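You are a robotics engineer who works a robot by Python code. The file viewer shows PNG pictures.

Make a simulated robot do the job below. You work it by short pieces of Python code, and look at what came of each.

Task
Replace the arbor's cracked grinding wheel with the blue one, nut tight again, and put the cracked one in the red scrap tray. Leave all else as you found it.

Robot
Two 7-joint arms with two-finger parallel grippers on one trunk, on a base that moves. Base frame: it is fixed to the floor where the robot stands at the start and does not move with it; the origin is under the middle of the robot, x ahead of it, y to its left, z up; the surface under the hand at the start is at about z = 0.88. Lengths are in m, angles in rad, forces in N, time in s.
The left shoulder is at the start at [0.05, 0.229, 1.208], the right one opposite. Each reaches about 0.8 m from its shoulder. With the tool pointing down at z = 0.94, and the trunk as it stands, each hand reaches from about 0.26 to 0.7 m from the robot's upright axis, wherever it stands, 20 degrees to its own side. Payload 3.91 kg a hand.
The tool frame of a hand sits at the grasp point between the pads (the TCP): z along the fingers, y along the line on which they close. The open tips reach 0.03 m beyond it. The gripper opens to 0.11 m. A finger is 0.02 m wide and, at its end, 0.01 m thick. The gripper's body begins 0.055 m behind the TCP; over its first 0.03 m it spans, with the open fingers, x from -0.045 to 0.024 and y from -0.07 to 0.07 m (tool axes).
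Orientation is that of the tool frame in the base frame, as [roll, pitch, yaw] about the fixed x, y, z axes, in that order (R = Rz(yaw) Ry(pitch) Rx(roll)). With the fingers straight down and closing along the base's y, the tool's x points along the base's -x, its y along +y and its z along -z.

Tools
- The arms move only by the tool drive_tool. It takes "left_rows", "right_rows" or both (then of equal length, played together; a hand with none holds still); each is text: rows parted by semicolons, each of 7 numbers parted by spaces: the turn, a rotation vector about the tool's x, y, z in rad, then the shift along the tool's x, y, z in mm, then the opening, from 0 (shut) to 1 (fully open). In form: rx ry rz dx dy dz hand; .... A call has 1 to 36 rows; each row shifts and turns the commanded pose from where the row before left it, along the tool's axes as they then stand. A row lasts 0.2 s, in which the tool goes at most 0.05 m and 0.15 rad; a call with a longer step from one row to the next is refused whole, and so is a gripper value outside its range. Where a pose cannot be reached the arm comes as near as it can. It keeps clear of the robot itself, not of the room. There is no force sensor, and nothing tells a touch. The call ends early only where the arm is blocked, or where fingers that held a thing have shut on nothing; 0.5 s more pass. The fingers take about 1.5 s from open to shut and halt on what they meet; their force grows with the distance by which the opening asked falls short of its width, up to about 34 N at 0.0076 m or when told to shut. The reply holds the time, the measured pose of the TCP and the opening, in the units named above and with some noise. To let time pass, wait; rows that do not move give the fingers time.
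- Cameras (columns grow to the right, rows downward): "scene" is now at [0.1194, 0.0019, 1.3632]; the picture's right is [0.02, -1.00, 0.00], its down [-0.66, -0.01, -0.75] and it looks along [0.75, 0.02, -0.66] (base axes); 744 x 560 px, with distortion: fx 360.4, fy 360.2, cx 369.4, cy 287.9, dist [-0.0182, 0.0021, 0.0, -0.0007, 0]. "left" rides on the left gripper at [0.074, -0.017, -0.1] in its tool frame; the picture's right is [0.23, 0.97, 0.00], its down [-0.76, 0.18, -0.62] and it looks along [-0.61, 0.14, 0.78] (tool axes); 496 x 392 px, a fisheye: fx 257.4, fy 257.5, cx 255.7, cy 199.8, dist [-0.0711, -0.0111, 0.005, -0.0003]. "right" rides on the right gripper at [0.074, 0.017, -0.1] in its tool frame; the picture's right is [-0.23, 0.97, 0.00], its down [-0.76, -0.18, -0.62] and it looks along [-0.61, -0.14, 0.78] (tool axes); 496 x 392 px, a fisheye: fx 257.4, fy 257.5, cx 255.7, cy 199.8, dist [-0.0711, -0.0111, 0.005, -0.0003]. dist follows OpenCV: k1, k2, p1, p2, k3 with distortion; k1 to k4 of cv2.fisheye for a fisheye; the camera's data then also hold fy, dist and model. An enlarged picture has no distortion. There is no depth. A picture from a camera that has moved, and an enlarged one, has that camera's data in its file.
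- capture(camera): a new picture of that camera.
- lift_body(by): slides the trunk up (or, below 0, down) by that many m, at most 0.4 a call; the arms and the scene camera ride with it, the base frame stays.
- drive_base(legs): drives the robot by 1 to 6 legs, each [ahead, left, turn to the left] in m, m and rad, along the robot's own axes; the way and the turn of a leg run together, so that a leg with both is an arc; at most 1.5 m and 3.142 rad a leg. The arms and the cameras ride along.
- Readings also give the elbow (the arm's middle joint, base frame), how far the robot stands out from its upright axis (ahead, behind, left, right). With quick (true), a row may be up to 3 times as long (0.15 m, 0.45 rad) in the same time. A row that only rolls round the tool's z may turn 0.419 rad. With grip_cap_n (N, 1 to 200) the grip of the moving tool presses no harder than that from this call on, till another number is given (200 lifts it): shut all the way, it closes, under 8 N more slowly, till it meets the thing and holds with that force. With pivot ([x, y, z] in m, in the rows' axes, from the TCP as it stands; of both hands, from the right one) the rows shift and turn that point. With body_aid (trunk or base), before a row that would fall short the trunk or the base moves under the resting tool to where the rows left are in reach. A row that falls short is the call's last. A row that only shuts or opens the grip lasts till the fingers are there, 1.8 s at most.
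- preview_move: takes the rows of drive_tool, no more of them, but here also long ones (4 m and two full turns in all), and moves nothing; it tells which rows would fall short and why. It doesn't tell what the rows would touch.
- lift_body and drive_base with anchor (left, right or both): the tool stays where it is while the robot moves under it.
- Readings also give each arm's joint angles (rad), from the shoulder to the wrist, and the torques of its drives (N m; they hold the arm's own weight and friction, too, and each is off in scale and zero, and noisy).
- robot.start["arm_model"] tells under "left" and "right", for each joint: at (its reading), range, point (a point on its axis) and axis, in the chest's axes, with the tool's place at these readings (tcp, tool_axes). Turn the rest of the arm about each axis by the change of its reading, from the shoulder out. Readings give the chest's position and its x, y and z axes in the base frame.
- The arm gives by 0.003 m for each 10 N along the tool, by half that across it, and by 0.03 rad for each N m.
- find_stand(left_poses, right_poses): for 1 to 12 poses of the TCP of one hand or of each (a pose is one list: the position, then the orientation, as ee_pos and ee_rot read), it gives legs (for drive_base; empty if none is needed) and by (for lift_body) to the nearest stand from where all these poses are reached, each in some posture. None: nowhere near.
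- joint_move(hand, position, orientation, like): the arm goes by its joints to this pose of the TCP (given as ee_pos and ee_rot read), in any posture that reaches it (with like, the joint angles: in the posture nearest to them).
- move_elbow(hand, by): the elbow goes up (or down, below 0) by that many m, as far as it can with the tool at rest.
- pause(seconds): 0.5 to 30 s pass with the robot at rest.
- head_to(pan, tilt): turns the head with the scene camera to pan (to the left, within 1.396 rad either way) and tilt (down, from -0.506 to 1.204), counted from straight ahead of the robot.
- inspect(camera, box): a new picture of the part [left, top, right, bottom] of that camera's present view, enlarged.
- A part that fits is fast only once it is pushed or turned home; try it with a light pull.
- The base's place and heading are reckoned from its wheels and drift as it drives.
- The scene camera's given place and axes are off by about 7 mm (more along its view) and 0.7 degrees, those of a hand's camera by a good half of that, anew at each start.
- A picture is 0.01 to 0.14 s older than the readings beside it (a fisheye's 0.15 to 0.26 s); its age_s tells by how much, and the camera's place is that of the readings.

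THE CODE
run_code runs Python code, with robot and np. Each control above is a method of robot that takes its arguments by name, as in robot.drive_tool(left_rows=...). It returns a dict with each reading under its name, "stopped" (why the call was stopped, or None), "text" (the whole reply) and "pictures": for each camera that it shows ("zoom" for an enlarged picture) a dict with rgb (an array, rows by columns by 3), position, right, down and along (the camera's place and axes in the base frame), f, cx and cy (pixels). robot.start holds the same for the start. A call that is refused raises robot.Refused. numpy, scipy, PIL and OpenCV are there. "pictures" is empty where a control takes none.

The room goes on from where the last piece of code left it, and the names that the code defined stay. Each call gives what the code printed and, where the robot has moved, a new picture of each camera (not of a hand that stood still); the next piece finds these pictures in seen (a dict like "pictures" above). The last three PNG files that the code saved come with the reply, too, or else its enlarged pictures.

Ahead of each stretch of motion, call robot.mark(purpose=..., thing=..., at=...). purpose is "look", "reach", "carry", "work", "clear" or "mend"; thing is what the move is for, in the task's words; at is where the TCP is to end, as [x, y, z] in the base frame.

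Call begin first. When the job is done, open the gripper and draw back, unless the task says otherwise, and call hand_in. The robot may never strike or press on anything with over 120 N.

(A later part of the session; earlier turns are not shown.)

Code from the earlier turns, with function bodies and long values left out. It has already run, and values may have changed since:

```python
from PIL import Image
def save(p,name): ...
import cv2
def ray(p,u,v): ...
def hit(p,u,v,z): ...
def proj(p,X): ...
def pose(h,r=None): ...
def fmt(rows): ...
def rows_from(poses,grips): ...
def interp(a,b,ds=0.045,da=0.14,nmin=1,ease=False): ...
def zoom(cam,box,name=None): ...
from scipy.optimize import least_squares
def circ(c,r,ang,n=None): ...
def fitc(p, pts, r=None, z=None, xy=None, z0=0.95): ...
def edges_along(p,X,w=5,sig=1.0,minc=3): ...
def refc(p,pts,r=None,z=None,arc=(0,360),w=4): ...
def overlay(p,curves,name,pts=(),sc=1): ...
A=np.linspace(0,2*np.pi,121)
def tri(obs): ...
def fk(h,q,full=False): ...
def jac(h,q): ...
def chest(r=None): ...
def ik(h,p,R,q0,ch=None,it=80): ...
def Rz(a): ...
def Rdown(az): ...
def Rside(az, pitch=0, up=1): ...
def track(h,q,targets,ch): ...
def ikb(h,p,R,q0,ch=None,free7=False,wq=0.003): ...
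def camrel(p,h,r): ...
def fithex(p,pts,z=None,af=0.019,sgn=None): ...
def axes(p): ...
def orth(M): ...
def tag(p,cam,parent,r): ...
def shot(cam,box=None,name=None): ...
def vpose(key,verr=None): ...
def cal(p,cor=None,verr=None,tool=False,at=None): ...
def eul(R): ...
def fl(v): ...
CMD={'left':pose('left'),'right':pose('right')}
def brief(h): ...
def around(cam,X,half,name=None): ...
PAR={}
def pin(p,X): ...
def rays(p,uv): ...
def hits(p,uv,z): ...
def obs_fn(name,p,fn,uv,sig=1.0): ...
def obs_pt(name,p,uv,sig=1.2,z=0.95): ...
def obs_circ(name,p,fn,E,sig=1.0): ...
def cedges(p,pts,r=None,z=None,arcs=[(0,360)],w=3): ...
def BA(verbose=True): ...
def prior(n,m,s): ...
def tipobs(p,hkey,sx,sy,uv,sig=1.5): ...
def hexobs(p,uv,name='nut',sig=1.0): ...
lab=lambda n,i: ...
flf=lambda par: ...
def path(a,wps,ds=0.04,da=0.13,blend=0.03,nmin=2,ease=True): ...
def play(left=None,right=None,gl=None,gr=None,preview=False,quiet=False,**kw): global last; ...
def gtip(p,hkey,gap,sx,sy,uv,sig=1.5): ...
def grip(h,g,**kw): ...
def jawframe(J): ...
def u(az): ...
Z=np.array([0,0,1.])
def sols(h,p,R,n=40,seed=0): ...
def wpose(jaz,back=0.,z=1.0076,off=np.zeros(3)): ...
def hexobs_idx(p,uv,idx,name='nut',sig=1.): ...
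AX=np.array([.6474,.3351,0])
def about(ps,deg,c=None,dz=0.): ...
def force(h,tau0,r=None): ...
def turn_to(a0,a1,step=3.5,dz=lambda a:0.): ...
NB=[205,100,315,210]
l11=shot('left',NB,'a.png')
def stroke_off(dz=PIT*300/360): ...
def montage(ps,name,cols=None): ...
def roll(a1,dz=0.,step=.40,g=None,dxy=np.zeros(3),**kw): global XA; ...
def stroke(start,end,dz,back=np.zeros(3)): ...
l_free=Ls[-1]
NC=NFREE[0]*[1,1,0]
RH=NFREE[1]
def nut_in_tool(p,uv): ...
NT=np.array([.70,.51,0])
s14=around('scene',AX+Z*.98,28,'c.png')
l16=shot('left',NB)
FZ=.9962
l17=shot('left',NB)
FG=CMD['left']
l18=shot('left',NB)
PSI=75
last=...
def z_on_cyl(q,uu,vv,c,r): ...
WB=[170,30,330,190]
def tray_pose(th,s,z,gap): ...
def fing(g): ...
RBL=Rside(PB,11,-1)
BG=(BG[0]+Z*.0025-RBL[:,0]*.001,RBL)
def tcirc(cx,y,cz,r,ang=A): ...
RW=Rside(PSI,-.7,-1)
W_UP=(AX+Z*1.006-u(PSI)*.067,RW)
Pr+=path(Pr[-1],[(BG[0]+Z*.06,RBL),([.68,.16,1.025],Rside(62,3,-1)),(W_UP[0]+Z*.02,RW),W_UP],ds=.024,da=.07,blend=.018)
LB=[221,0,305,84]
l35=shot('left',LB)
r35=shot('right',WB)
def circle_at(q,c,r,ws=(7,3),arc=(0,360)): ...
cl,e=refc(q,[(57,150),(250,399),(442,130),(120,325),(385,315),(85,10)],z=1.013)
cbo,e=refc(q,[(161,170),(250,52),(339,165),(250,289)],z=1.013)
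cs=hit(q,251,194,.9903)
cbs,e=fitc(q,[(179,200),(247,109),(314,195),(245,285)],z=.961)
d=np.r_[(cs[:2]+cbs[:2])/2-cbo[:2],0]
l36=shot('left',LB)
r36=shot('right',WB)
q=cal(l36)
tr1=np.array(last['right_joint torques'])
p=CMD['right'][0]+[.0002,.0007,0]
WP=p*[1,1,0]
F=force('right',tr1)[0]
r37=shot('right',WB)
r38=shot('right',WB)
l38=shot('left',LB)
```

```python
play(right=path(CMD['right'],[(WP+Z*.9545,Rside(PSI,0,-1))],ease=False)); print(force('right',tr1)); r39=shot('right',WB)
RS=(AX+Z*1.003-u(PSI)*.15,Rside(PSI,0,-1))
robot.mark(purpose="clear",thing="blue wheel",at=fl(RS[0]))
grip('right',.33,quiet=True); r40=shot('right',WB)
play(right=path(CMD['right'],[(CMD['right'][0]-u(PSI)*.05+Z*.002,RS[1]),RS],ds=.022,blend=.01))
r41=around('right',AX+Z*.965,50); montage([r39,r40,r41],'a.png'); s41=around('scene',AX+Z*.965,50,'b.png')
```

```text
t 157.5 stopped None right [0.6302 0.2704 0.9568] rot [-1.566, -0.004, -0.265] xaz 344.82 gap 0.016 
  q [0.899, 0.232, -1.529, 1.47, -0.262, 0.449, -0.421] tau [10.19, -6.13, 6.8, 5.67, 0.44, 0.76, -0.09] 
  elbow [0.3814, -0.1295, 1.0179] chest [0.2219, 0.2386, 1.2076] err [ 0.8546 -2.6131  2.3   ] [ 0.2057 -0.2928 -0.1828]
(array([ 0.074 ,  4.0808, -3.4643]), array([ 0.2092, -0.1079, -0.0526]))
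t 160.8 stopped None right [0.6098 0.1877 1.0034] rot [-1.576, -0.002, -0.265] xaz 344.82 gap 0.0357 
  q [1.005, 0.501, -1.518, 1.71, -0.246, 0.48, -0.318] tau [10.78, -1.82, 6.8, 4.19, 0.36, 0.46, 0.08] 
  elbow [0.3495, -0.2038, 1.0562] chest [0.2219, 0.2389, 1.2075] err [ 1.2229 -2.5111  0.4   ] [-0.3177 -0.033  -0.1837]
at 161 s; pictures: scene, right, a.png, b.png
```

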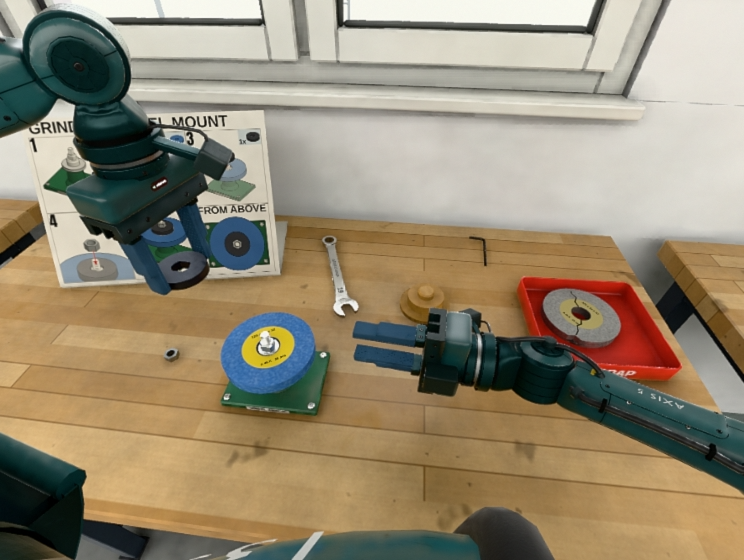

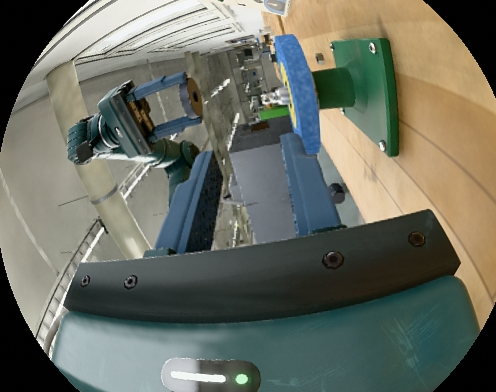

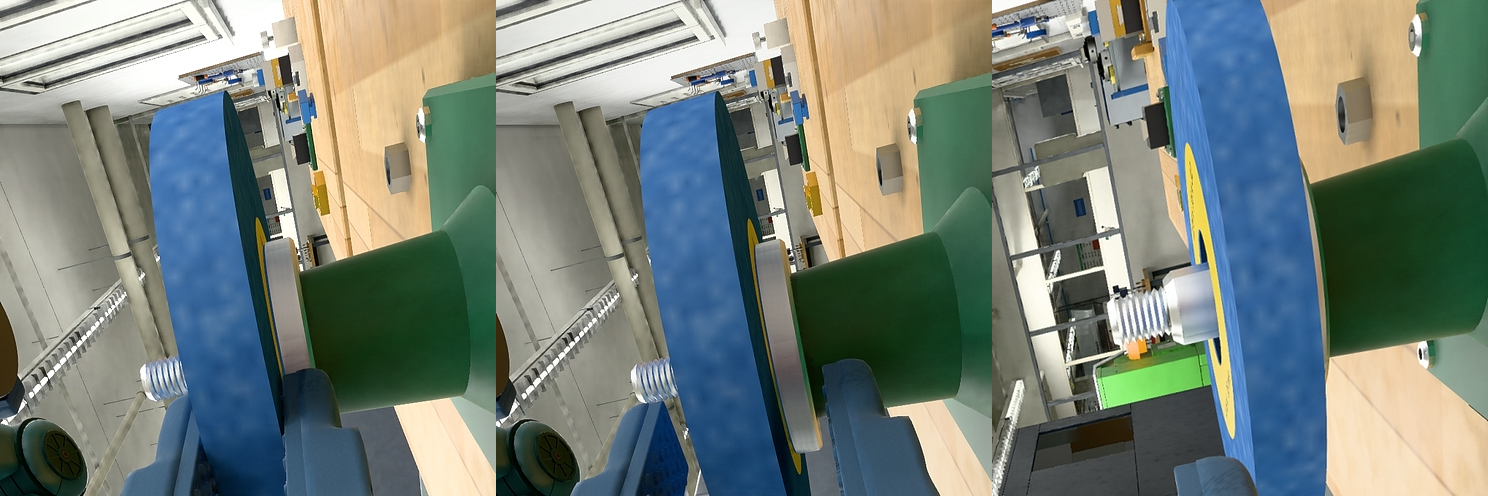

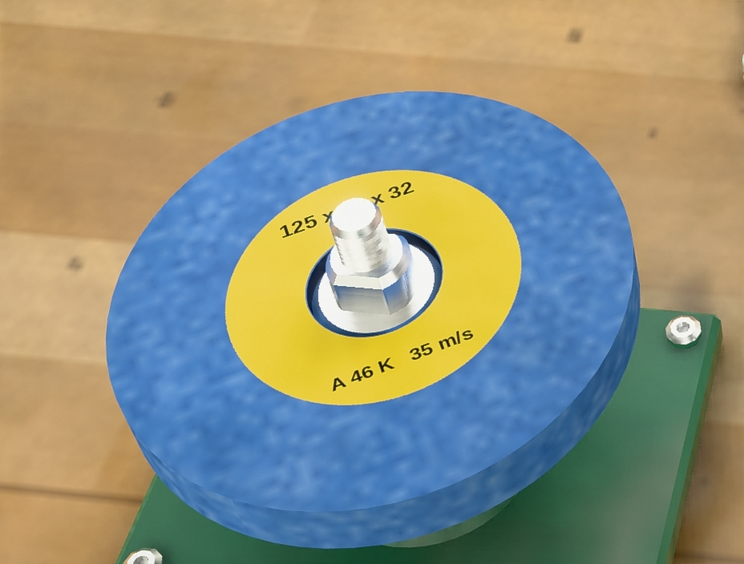

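```python
robot.mark(purpose="carry",thing="flange",at=fl(FG[0]))
play(left=path(CMD['left'],[(NC+Z*(FZ+.055),RH),(NC+Z*(FZ+.030),RH)],ds=.022,blend=.015))
RN=[245,62,315,132]
l42=shot('left',NB); r42=shot('right',RN); montage([l18,l42,r42],'a.png'); s42=around('scene',AX+Z*.99,36,'b.png')
```

```text
t 162.7 stopped None left [0.647  0.3359 1.026 ] rot [-3.139, 0.003, -2.032] xaz 243.57 gap 0.0575 
  q [1.672, 1.148, -1.655, 2.217, 1.607, -1.55, 2.566] tau [8.11, -0.8, 6.41, 0.8, -0.08, -0.06, 0.1] 
  elbow [0.5917, 0.6288, 1.2203] chest [0.2219, 0.2389, 1.2071] err [ 0.2  0.8 -0.2] [ 0.0881 -0.2094 -0.1704]
at 163 s; pictures: scene, left, a.png, b.png
```

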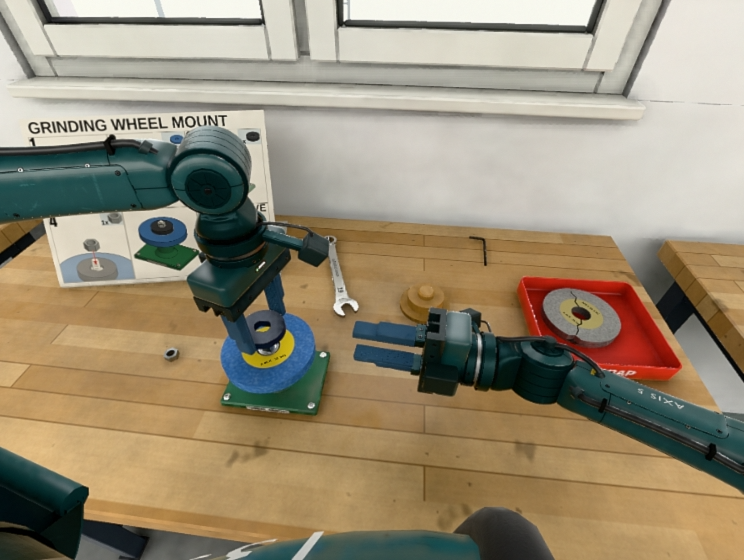

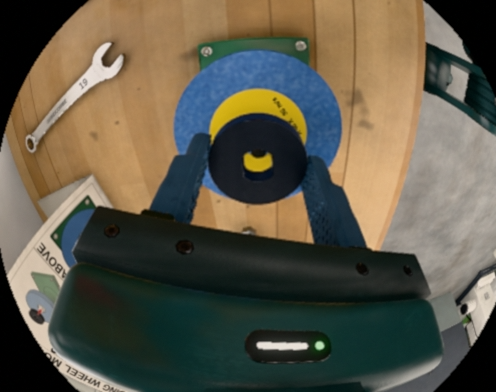

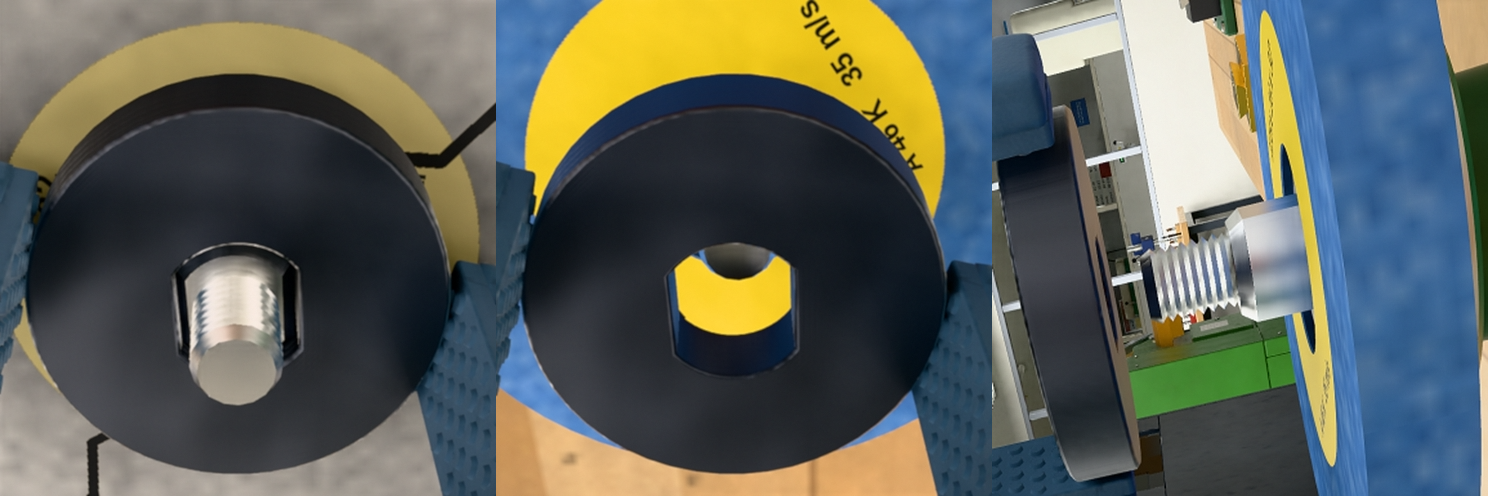

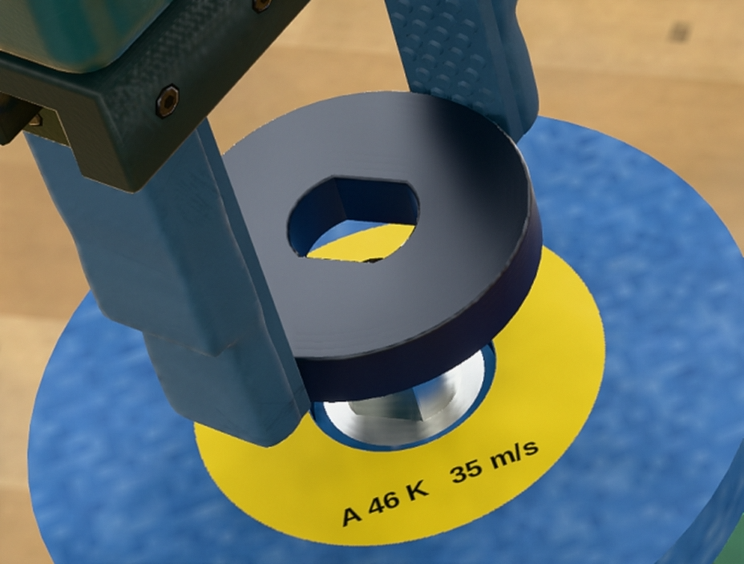

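```python
t0=np.array(last['left_joint torques'])
Pl=path(CMD['left'],[(NC+Z*(FZ+.013),RH)],ds=.005,ease=False); Pl+=path(Pl[-1],[(NC+Z*(FZ+.005),RH)],ds=.002,ease=False)
play(left=Pl); F=force('left',t0)[0]; print(F); l43=shot('left',NB); r43=shot('right',RN)
if F[2]>-5:
    robot.mark(purpose="work",thing="seat the flange",at=fl(NC+Z*(FZ-.001)))
    play(left=path(CMD['left'],[(NC+Z*(FZ-.0012),RH)],ds=.0022,ease=False)); print(force('left',t0))
l44=shot('left',NB); r44=shot('right',RN); montage([l43,r43,l44,r44],'a.png',2)
```

```text
t 164.8 stopped None left [0.647  0.3355 1.0017] rot [-3.138, -0.005, -2.034] xaz 243.46 gap 0.0575 
  q [1.618, 1.152, -1.681, 2.218, 1.545, -1.501, 2.566] tau [7.59, -0.22, 5.82, 0.4, -0.17, -0.62, 0.04] 
  elbow [0.5894, 0.6319, 1.2129] chest [0.2217, 0.2386, 1.2071] err [0.2 0.4 0.5] [-0.3481 -0.057  -0.2843]
[ 0.9908  2.15   -0.7791]
t 165.7 stopped None left [0.6465 0.3348 0.9961] rot [-3.14, -0.002, -2.032] xaz 243.57 gap 0.0575 
  q [1.604, 1.147, -1.688, 2.215, 1.531, -1.491, 2.569] tau [7.03, -0.52, 5.47, 0.85, -0.28, 0.05, 0.09] 
  elbow [0.5945, 0.6284, 1.2074] chest [0.2217, 0.2389, 1.2072] err [-0.3 -0.3  1.1] [-0.1432 -0.0309 -0.1701]
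(array([-0.3385,  0.7695, -4.1466]), array([-0.2295, -0.2672, -0.0095]))
at 166 s; pictures: scene, left, a.png
```

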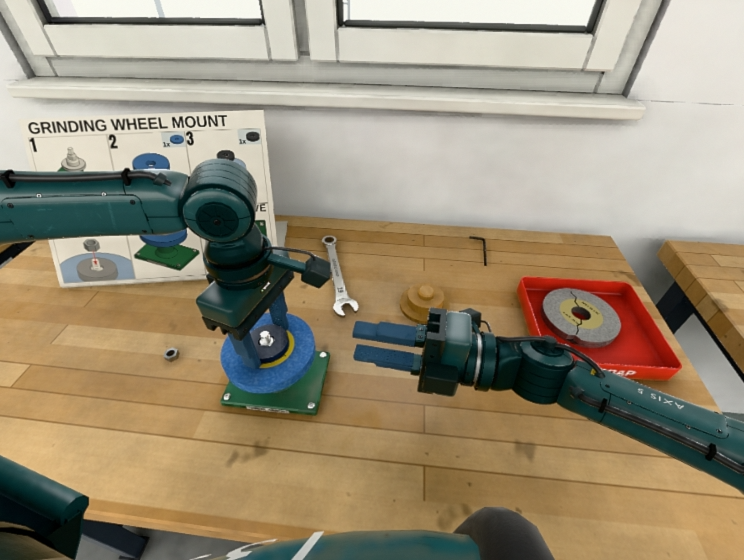

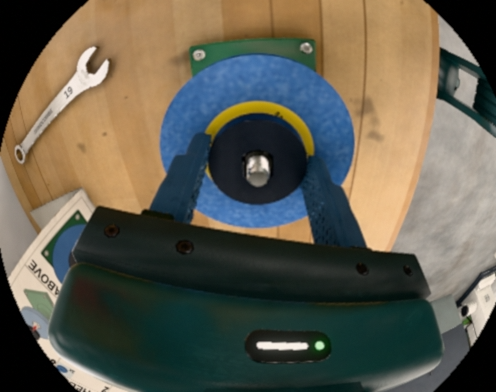

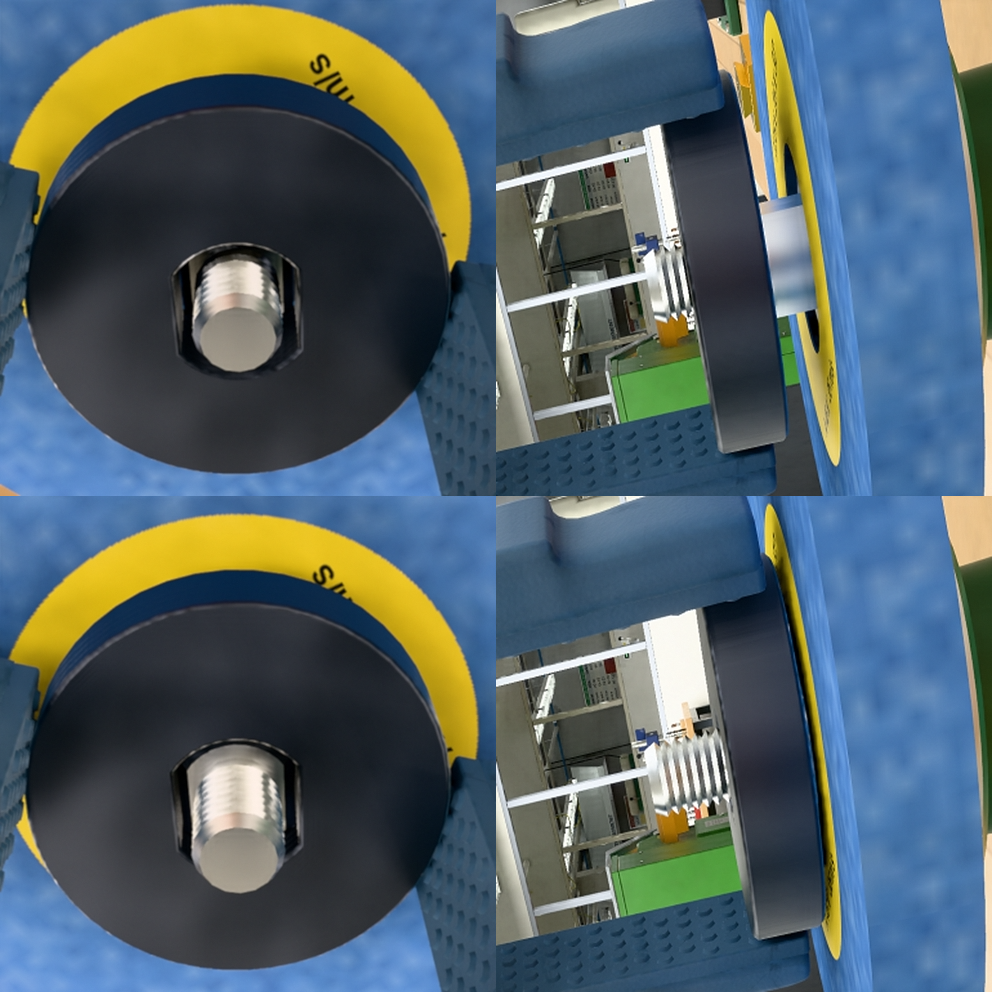

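```python
r45=shot('right',RN); q=cal(r45)
st=z_on_cyl(q,152,288,AX,0); print('stud',st)
dz=st[2]-.9903
overlay(q,[circ([*st[:2],.9765+dz],.029,A),circ([*st[:2],.965+dz],.029,A),circ([*st[:2],.965+dz],.035,A)],'a.png',sc=2)
s45=around('scene',AX+Z*.98,28,'b.png')
for p in (s14,s45): print(p['cx'],p['cy'],p['f'])
```

```text
stud [0.6462 0.3351 0.99  ]
1408.5 -230.9 3605.6
1408.5 -230.9 3605.6
at 166 s; pictures: a.png, b.png
```

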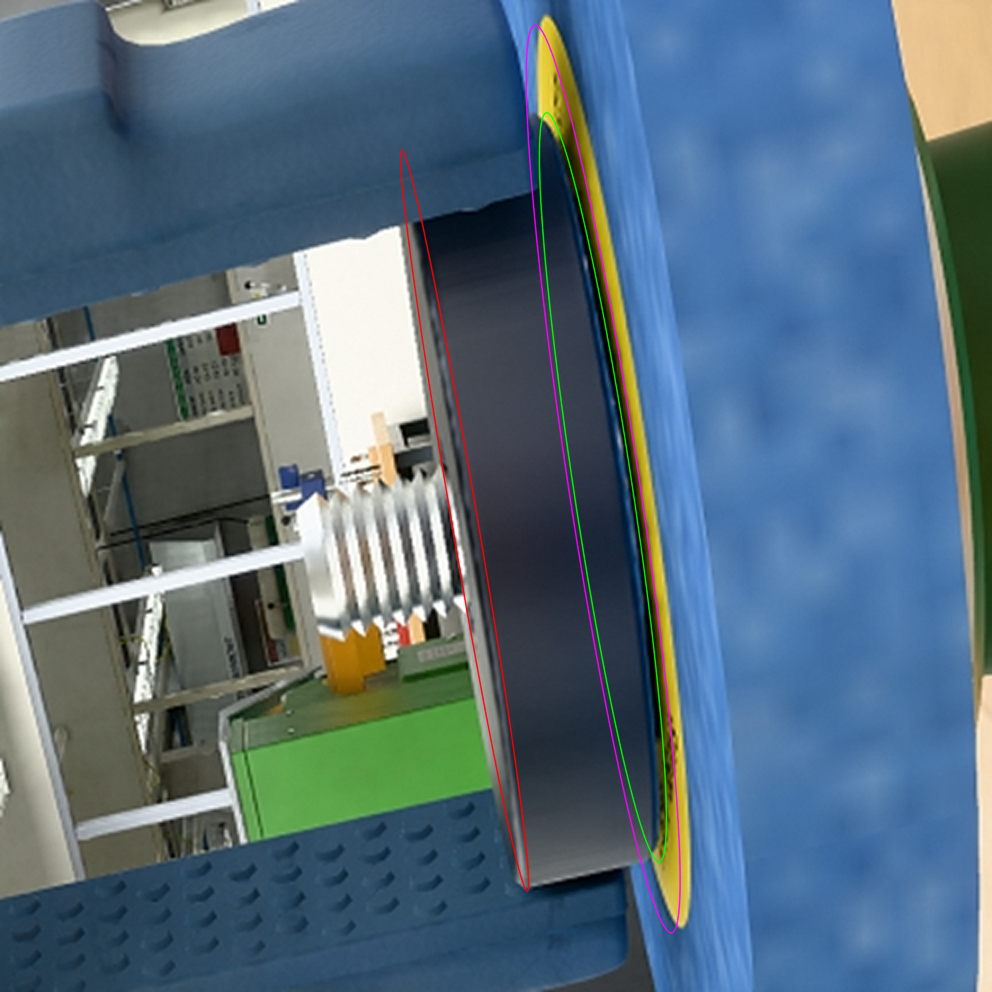

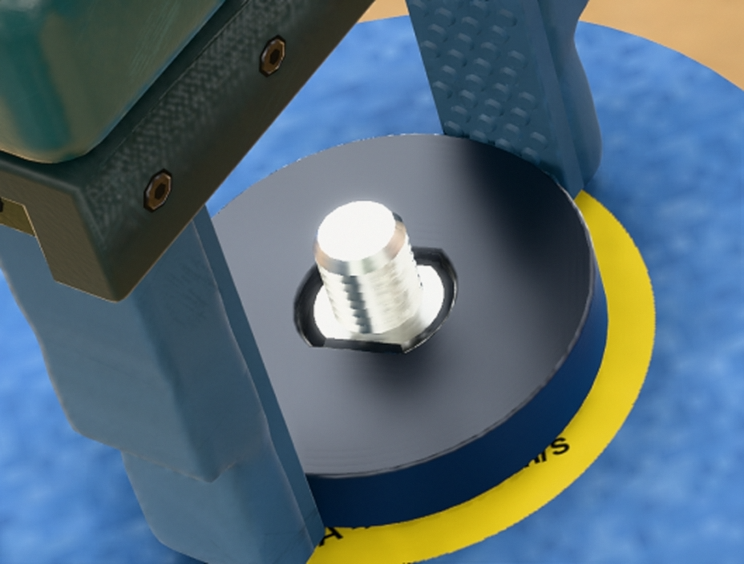

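```python
play(left=path(CMD['left'],[(NC+Z*(FZ-.003),RH)],ease=False)); print(force('left',t0)); r46=shot('right',RN); l46=shot('left',NB)
robot.mark(purpose="clear",thing="flange",at=fl(NC+Z*1.04))
play(left=[(NC+Z*(FZ-.0005),RH),(NC+Z*(FZ-.0005),RH)],gl=[0,.66]); r47=shot('right',RN); l47=shot('left',NB)
montage([r45,r46,r47,l17,l46,l47],'a.png',3); s47=around('scene',AX+Z*.98,28,'b.png')
```

```text
t 166.1 stopped None left [0.6465 0.3349 0.996 ] rot [-3.14, -0.002, -2.032] xaz 243.57 gap 0.0575 
  q [1.602, 1.148, -1.686, 2.215, 1.529, -1.491, 2.567] tau [5.51, -0.62, 4.15, 0.49, -0.3, -0.44, 0.06] 
  elbow [0.5938, 0.6303, 1.2123] chest [0.2214, 0.2385, 1.2072] err [-0.3 -0.2  2.8] [-0.1432 -0.0309 -0.1701]
(array([ 0.625 ,  0.812 , -7.9442]), array([ 0.2343, -0.0537, -0.0404]))
t 166.9 stopped None left [0.646  0.3355 0.9945] rot [-3.14, -0.002, -2.032] xaz 243.57 gap 0.0723 
  q [1.602, 1.15, -1.686, 2.217, 1.529, -1.491, 2.567] tau [7.92, -1.3, 5.85, 1.1, -0.03, -0.08, 0.1] 
  elbow [0.5938, 0.6303, 1.2123] chest [0.2217, 0.2388, 1.2071] err [-0.8  0.4 -1.2] [-0.1432 -0.0309 -0.1701]
at 167 s; pictures: scene, left, a.png, b.png
```

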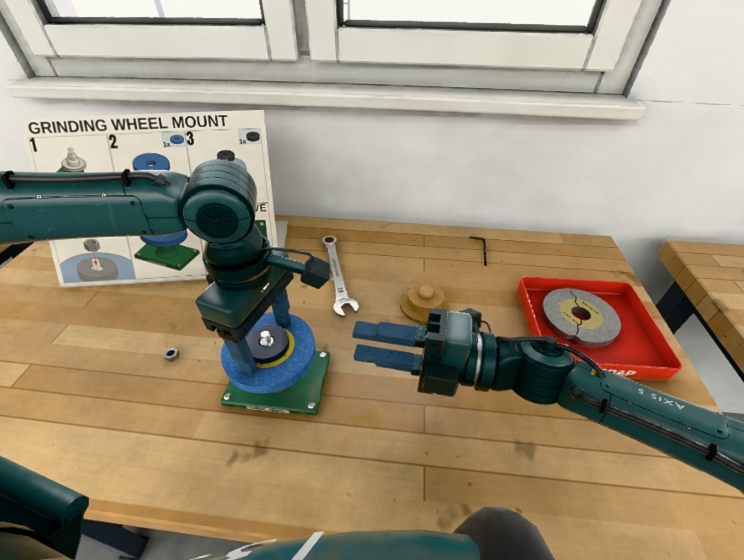

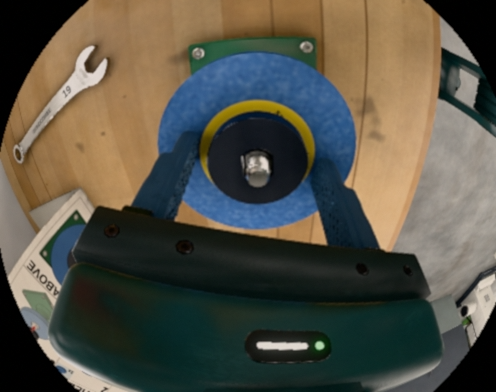

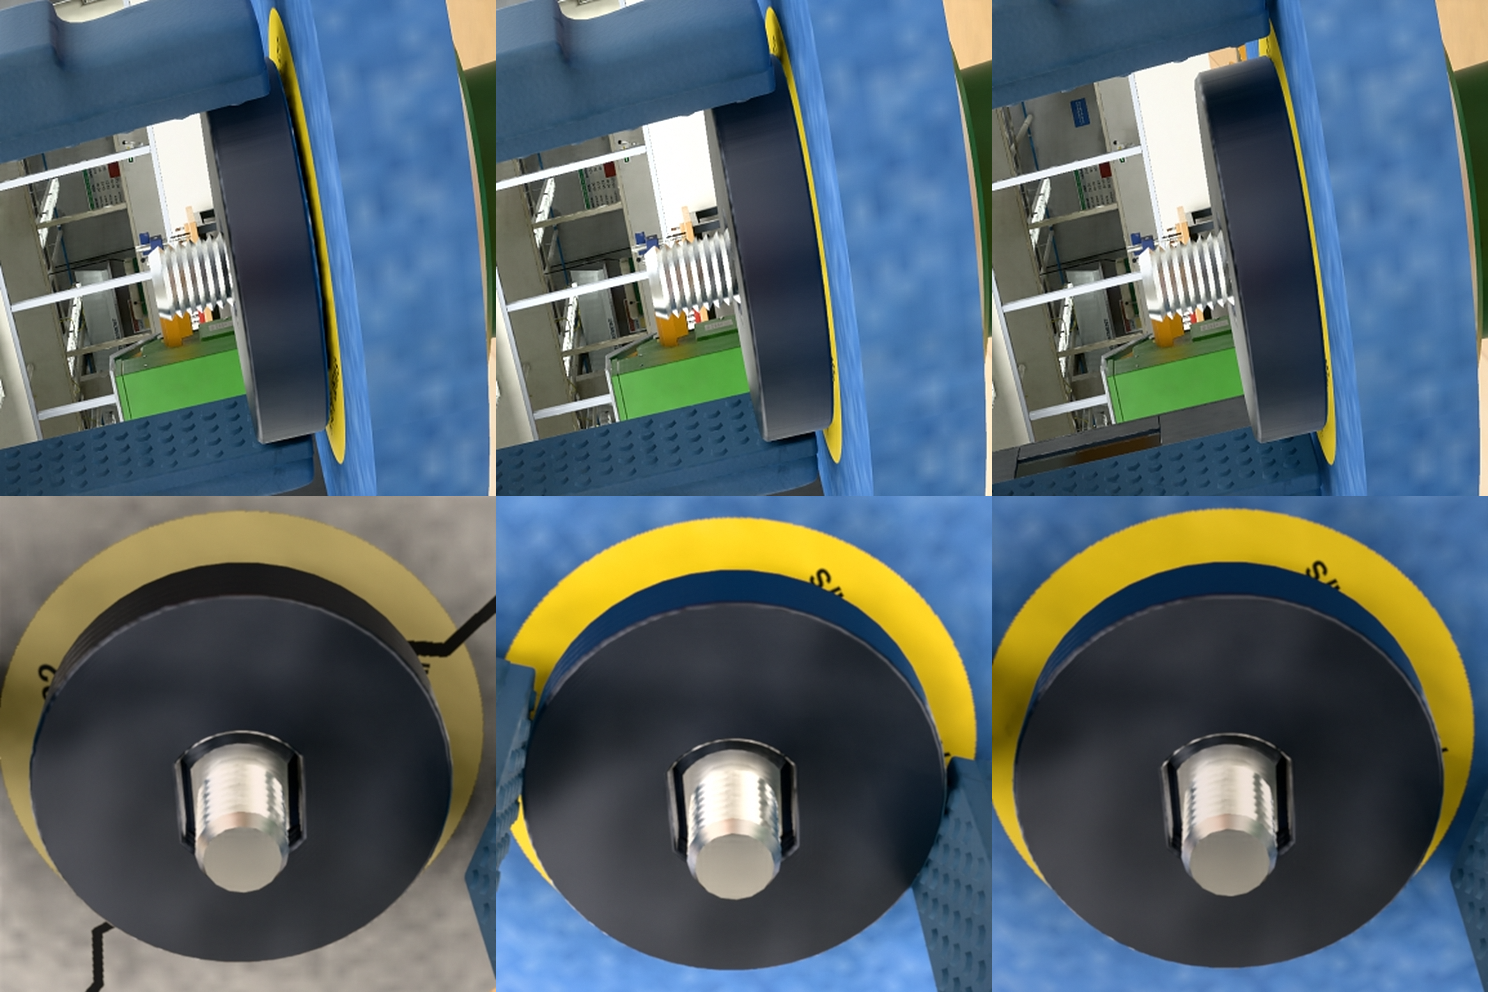

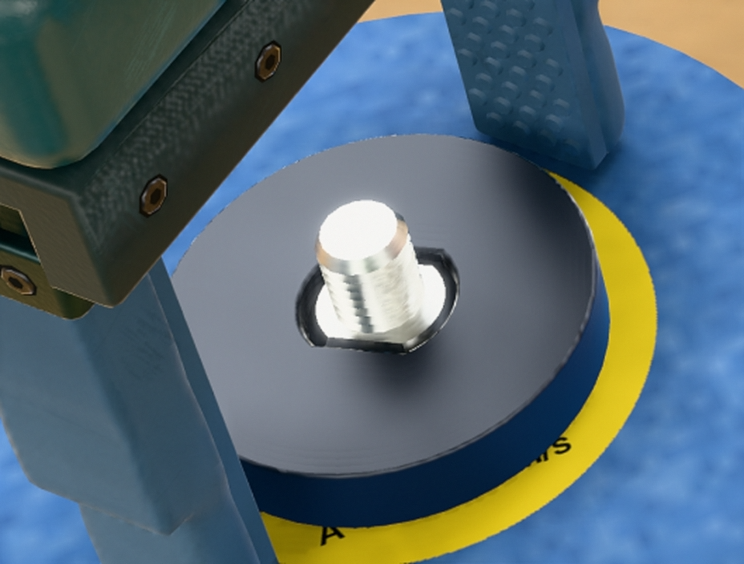

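```python
NG=NT+Z*.9115
robot.mark(purpose="reach",thing="nut",at=fl(NG))
play(left=path(CMD['left'],[(NC+Z*1.042,RH),(NT+[-.008,-.025,1.035],RH),(NT+Z*.98,RH),(NG,RH)],ds=.03,blend=.016),gl=[.66,.66,.66,.66,.55,.45,.33])
l48=shot('left',NB); montage([l16,l48,l11],'a.png'); s48=around('scene',NT+Z*.89,28,'b.png')
```

```text
t 170.0 stopped None left [0.701  0.51   0.9115] rot [3.14, 0.002, -2.035] xaz 243.40 gap 0.0372 
  q [1.429, 1.541, -1.784, 1.97, 1.421, -1.25, 1.951] tau [4.61, 0.78, 5.84, 1.34, -0.11, 0.01, 0.08] 
  elbow [0.4976, 0.7075, 1.198] chest [0.2217, 0.2389, 1.2072] err [ 1. -0.  0.] [ 0.1432  0.0307 -0.342 ]
at 170 s; pictures: scene, left, a.png, b.png
```

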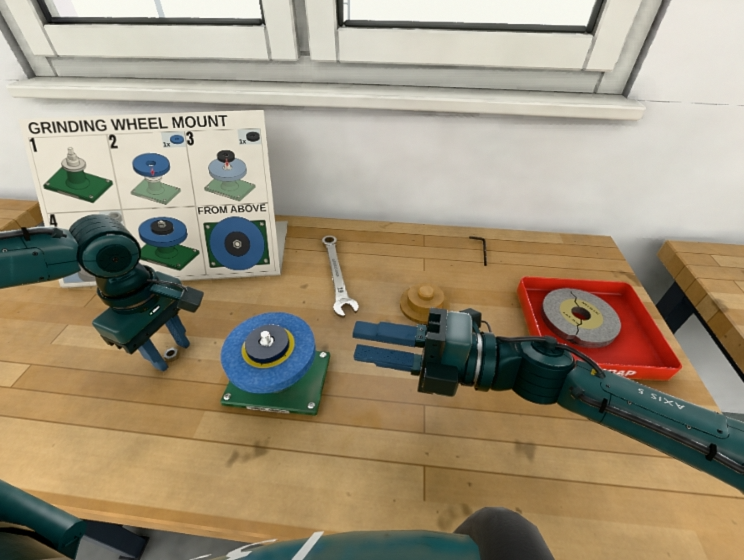

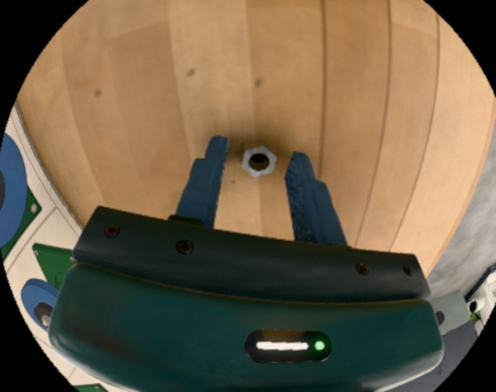

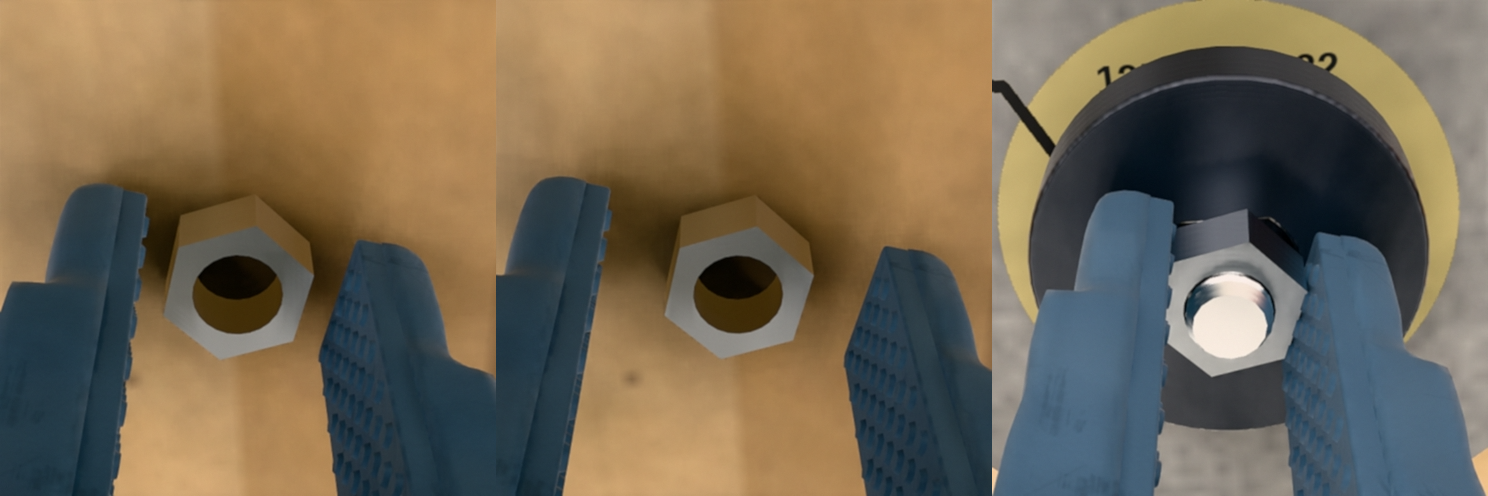

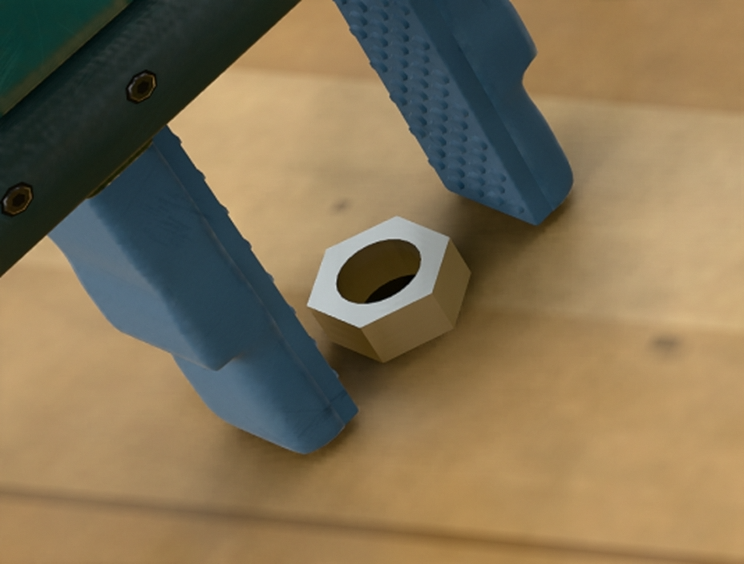

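```python
def nut_rel(lp,luv,sp,suv,tips):
    ql=cal(lp,tool=True); qs=cal(sp); P,R=vpose(lp['key']); g=lp['r']['left_finger_gap']; t=PAR['tip']
    H=lambda x:circ(x[:3],.01092,x[3]+np.arange(6)*np.pi/3)
    def match(U,uv):
        uv=np.array(uv,float); return [np.argmin(np.linalg.norm(U-v,axis=1)) for v in uv]
    x0=np.array([0,0,.023,0,0,0,0]); il=match(pin(ql,H(x0)),luv); i_s=match(pin(qs,P+H(x0)@R.T),suv)
    T=np.array([[sx*t[0],sy*(t[1]-.055+g/2),t[2]] for sx,sy,_ in tips])
    f=lambda x:np.r_[(pin(ql,H(x)[il])-luv).ravel(),(pin(qs,P+x[4:]+H(x)[i_s]@R.T)-suv).ravel(),(pin(qs,P+x[4:]+T@R.T)-[v for _,_,v in tips]).ravel(),x[4:]/.002]
    s=least_squares(f,x0,x_scale=1e-3); return s.x[:3]*1000,np.degrees(s.x[3]),P+s.x[4:],np.sqrt(np.mean(s.fun**2))
print(nut_rel(l48,[(260,227),(318,274),(298,341),(224,359),(168,315),(184,246)],s48,[(306,305),(325,249),(397,216),(449,238),(432,293),(360,327)],[(-1,-1,(446,188)),(1,-1,(538,226)),(1,1,(359,412))]))
ql=cal(l11,tool=True)
for p,uv in ((l11,(238,308)),(l_free,(238,294))):
    d=ray(ql,*uv); o=ql['position']; print(o-d*o[0]/d[0])
```

```text
(array([ 0.5006,  0.3817, 22.5129]), np.float64(0.01985307101121624), array([0.6974, 0.5063, 0.9181]), np.float64(3.302960942074786))
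[ 0.     -0.0002  0.0207]
[ 0.     -0.0001  0.0244]
at 170 s; pictures: none, as the robot has not moved
```

```python
NG2=NG+RH[:,0]*.0012+RH[:,1]*.0004
play(left=[(NG2,RH),(NG2,RH),(NG2,RH)],gl=[.33,.33,0],grip_cap_n=16); l49=shot('left',NB)
robot.mark(purpose="carry",thing="nut",at=fl(NC+Z*1.016))
play(left=path(CMD['left'],[(NG2+Z*.07,RH),(NT+[-.008,-.03,1.04],RH),(NC+Z*1.046,RH),(NC+Z*1.0255,RH)],ds=.028,blend=.016))
l50=shot('left',NB); RN2=[235,62,305,132]; r50=shot('right',RN2); montage([l49,l50,r50],'a.png'); s50=around('scene',AX+Z*.995,28,'b.png')
```

```text
t 171.8 stopped None left [0.6998 0.5091 0.9116] rot [-3.141, 0.002, -2.035] xaz 243.40 gap 0.0188 
  q [1.429, 1.541, -1.784, 1.976, 1.419, -1.25, 1.957] tau [4.94, 0.77, 6.0, 1.51, -0.04, -0.07, 0.08] 
  elbow [0.4999, 0.7068, 1.1974] chest [0.2217, 0.2389, 1.2072] err [ 0.6896 -0.0007  0.1   ] [ 0.0875 -0.0814 -0.3421]
t 175.0 stopped None left [0.6468 0.3356 1.0254] rot [-3.141, 0.002, -2.035] xaz 243.40 gap 0.0183 
  q [1.649, 1.145, -1.634, 2.217, 1.6, -1.56, 2.566] tau [7.31, -0.67, 5.63, 0.9, -0.12, 0.03, 0.07] 
  elbow [0.5953, 0.6311, 1.2199] chest [0.2221, 0.2397, 1.2081] err [ 0.   0.5 -0.1] [ 0.0875 -0.0814 -0.3421]
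at 175 s; pictures: scene, left, a.png, b.png
```

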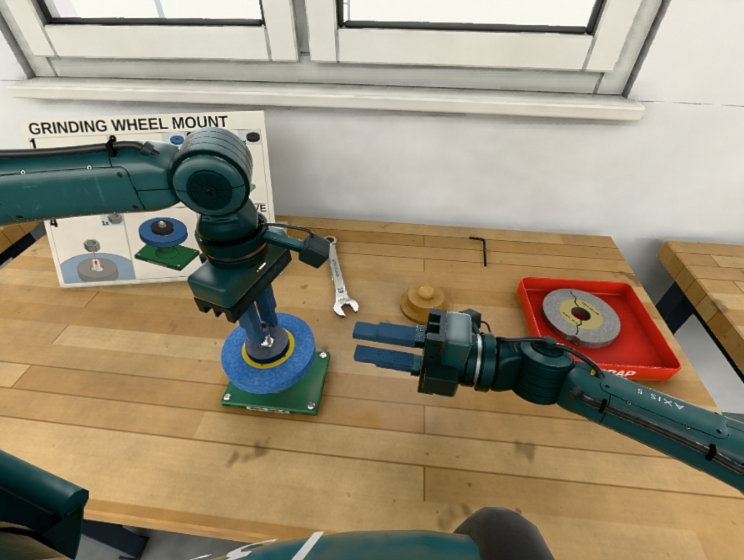

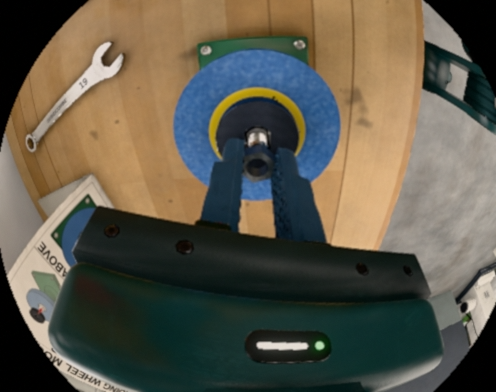

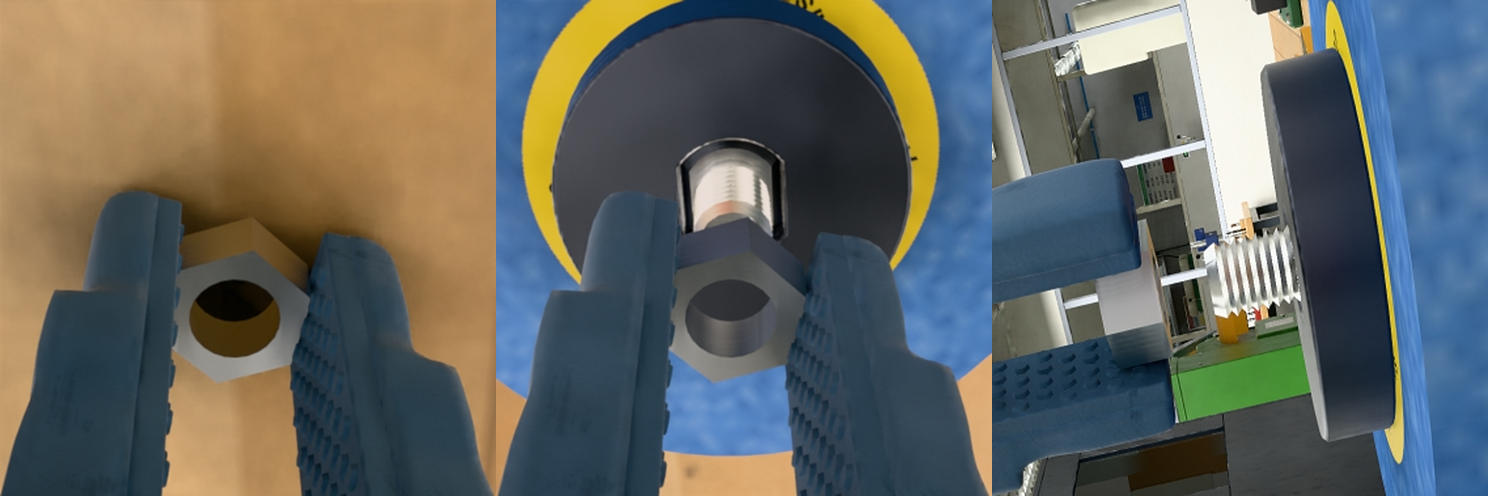

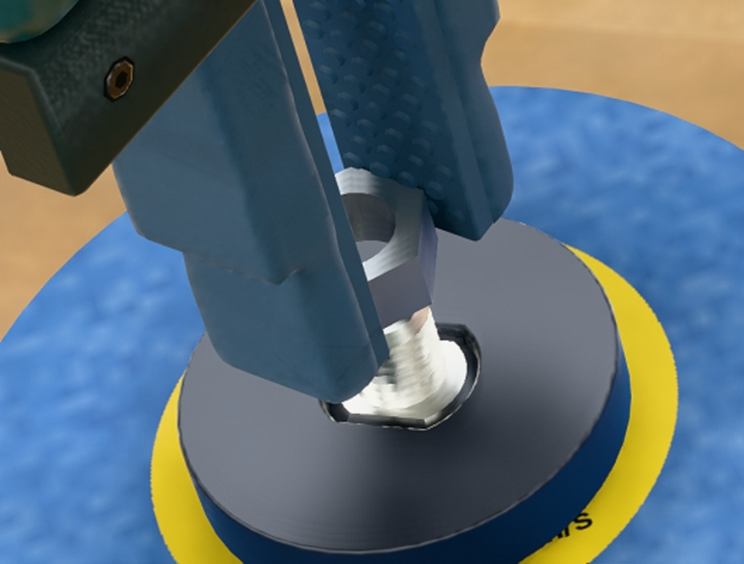

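```python
qs,qr,ql=cal(s50),cal(r50),cal(l50); P,R=vpose(l50['key'])
c5=tri([(qs,438,233),(qr,173,325)]); c5t=tri([(qs,424,190),(qr,110,337)]); print(c5,c5t)
stud=tri([(cal(s47),358.5,229.5),(qr,217,282)]); print('stud',stud)
zb=c5[0][2]; print('centre from c5',c5[0]-u(303.5)*.01092,'from c0',hit(qs,431,304,zb)-u(243.5)*.01092)
fa=refc(qs,[(180,430),(440,210),(617,335),(345,550),(540,475),(230,520)],z=.9765,arc=(100,310)); fb=refc(cal(s47),[(597,260),(420,133),(330,474),(520,395),(250,192),(540,165)],z=.9765,arc=(190,350)); print(fa,fb)
qt=cal(l50,tool=True); zt=P[2]-c5t[0][2]; print(zt,hit(qt,234,317,zt))
print(refc(ql,[(57,185),(240,18),(415,170),(110,70),(360,62),(75,260),(400,240)],z=.9765,arc=(150,340)),hit(ql,234,317,c5t[0][2]),P)
```

```text
(array([0.6452, 0.3251, 1.0006]), [4.3, 4.3]) (array([0.645 , 0.3251, 1.0105]), [3.48, 3.48])
stud (array([0.647 , 0.3348, 0.9901]), [0.65, 0.65])
centre from c5 [0.6392 0.3342 1.0006] from c0 [0.644  0.335  1.0006]
(array([0.6474, 0.335 , 0.9765, 0.0287]), np.float64(0.1278708814037976)) (array([0.6472, 0.3351, 0.9765, 0.0286]), np.float64(0.12879697724059141))
0.014903812088762347 [ 0.0019 -0.0012  0.0149]
(array([0.6466, 0.3335, 0.9765, 0.0279]), np.float64(0.11294218860883981)) [0.6471 0.3331 1.0105] [0.6469 0.3354 1.0254]
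at 175 s; pictures: none, as the robot has not moved
```

```python
c0=tri([(qs,431,304),(qr,173,325)]); c0t=tri([(qs,417,259),(qr,110,337)]); print(c0,c0t)
cb_=c0[0]-u(243.5)*.01092; ct_=c0t[0]-u(243.5)*.01092; print(cb_,ct_,'from c5',hit(qs,438,233,c0[0][2])-u(303.5)*.01092,'stud',stud[0],hit(cal(s47),358.5,229.5,.9901))
print('right only',z_on_cyl(qr,165,290,AX,0),z_on_cyl(qr,217,282,AX,0))
print('left only: nut',hit(qt,234,317,.0195))
E=cedges(qt,[(57,185),(240,18),(415,170),(110,70),(360,62),(75,260),(400,240)],z=.05,arcs=[(-100,100)]); print('flange in tool',fitc(qt,E,r=.02865,z0=.05))
```

```text
(array([0.6417, 0.3261, 0.9977]), [0.2, 0.2]) (array([0.6417, 0.326 , 1.0078]), [0.85, 0.85])
[0.6466 0.3359 0.9977] [0.6466 0.3357 1.0078] from c5 [0.6473 0.3358 0.9977] stud [0.647  0.3348 0.9901] [0.6479 0.3349 0.9901]
right only [0.6472 0.3351 0.9984] [0.6465 0.3351 0.9897]
left only: nut [-0.0008 -0.0006  0.0195]
flange in tool (array([-0.0002, -0.0002,  0.0535,  0.0286]), np.float64(0.10616850820907618))
at 175 s; pictures: none, as the robot has not moved
```

```python
t0=np.array(last['left_joint torques']); N1=NC+[-.0005,-.0006,0]
play(left=[(N1+Z*z,RH) for z in (1.0235,1.021,1.019,1.0175,1.016,1.0148)]); F=force('left',t0)[0]; print(F); r51=shot('right',RN2); l51=shot('left',NB)
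if F[2]>-4.5:
    play(left=[(N1+Z*z,RH) for z in (1.0135,1.0123,1.0113)]); print(force('left',t0)[0])
r52=shot('right',RN2); l52=shot('left',NB); montage([l51,r51,l52,r52],'a.png',2)
```

```text
t 176.4 stopped None left [0.6469 0.3344 1.0198] rot [-3.139, 0.005, -2.033] xaz 243.52 gap 0.0189 
  q [1.653, 1.147, -1.662, 2.217, 1.585, -1.539, 2.566] tau [3.79, -1.38, 2.32, 0.7, -0.13, 0.51, 0.08] 
  elbow [0.5937, 0.631, 1.2191] chest [0.22, 0.2404, 1.2093] err [ 0.6 -0.1  5. ] [ 0.1907 -0.2603 -0.2279]
[  1.3462  -2.9232 -13.2856]
at 176 s; pictures: scene, left, a.png
```

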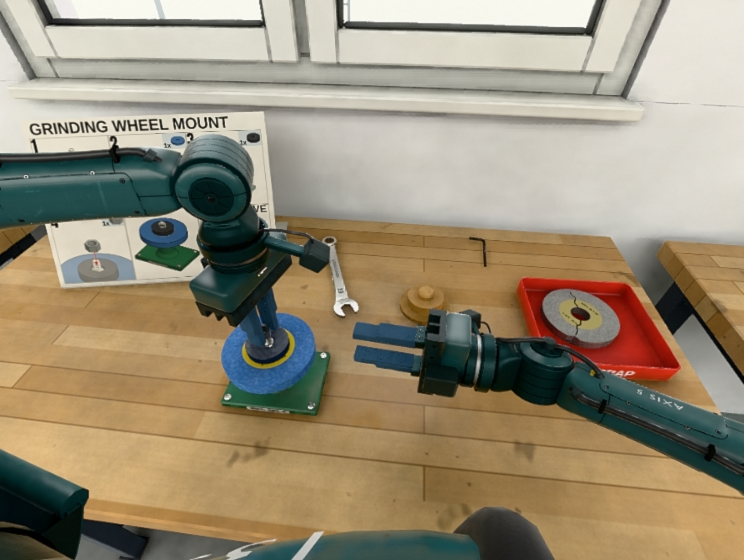

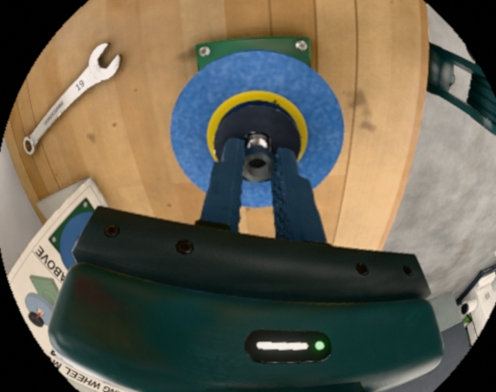

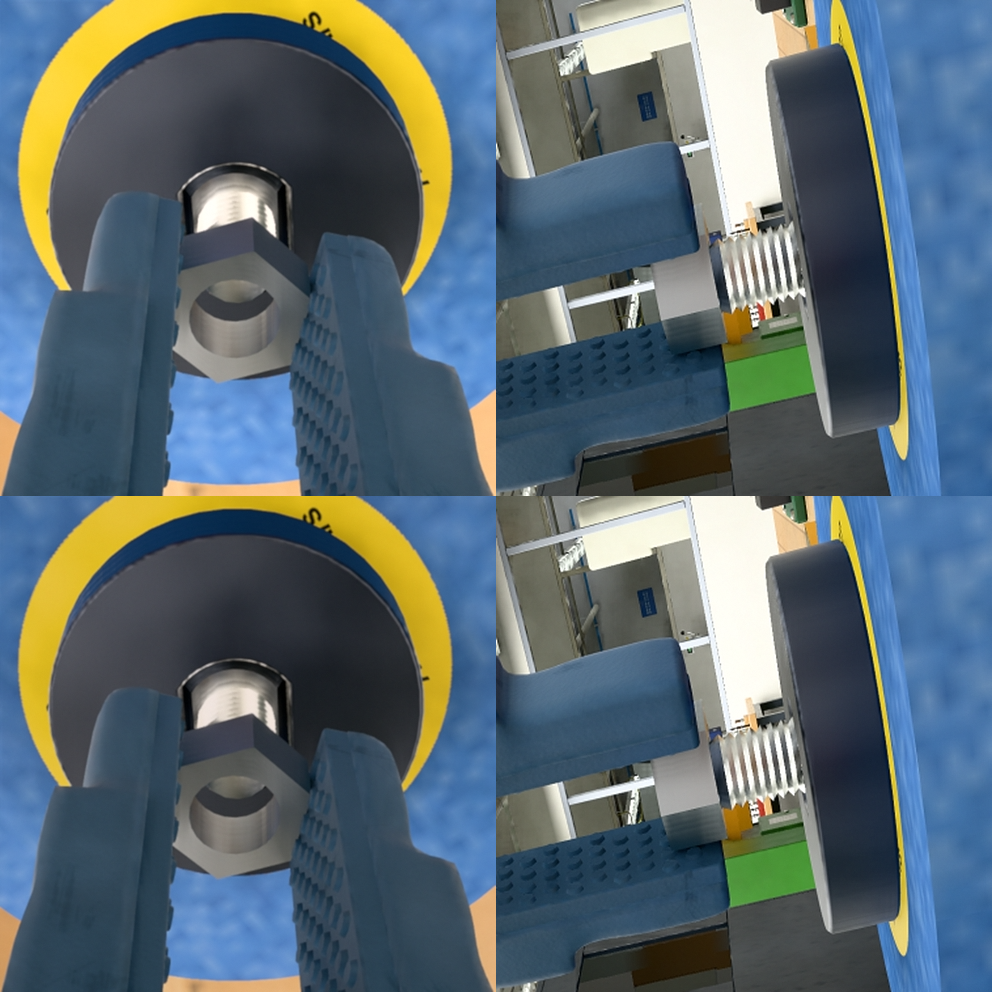

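```python
l53=shot('left',[232,130,282,180]); r53=shot('right',[250,85,282,117]); s53=around('scene',AX+Z*.992,14)
def big(p,sc=2,gam=.7): return cv2.resize((255*(p['rgb']/255.)**gam).astype(np.uint8),None,fx=sc,fy=sc,interpolation=cv2.INTER_CUBIC)
Image.fromarray(big(l53)).save('a.png'); Image.fromarray(big(r53)).save('b.png'); save(s53,'c.png')
```

```text
at 176 s; pictures: a.png, b.png, c.png
```

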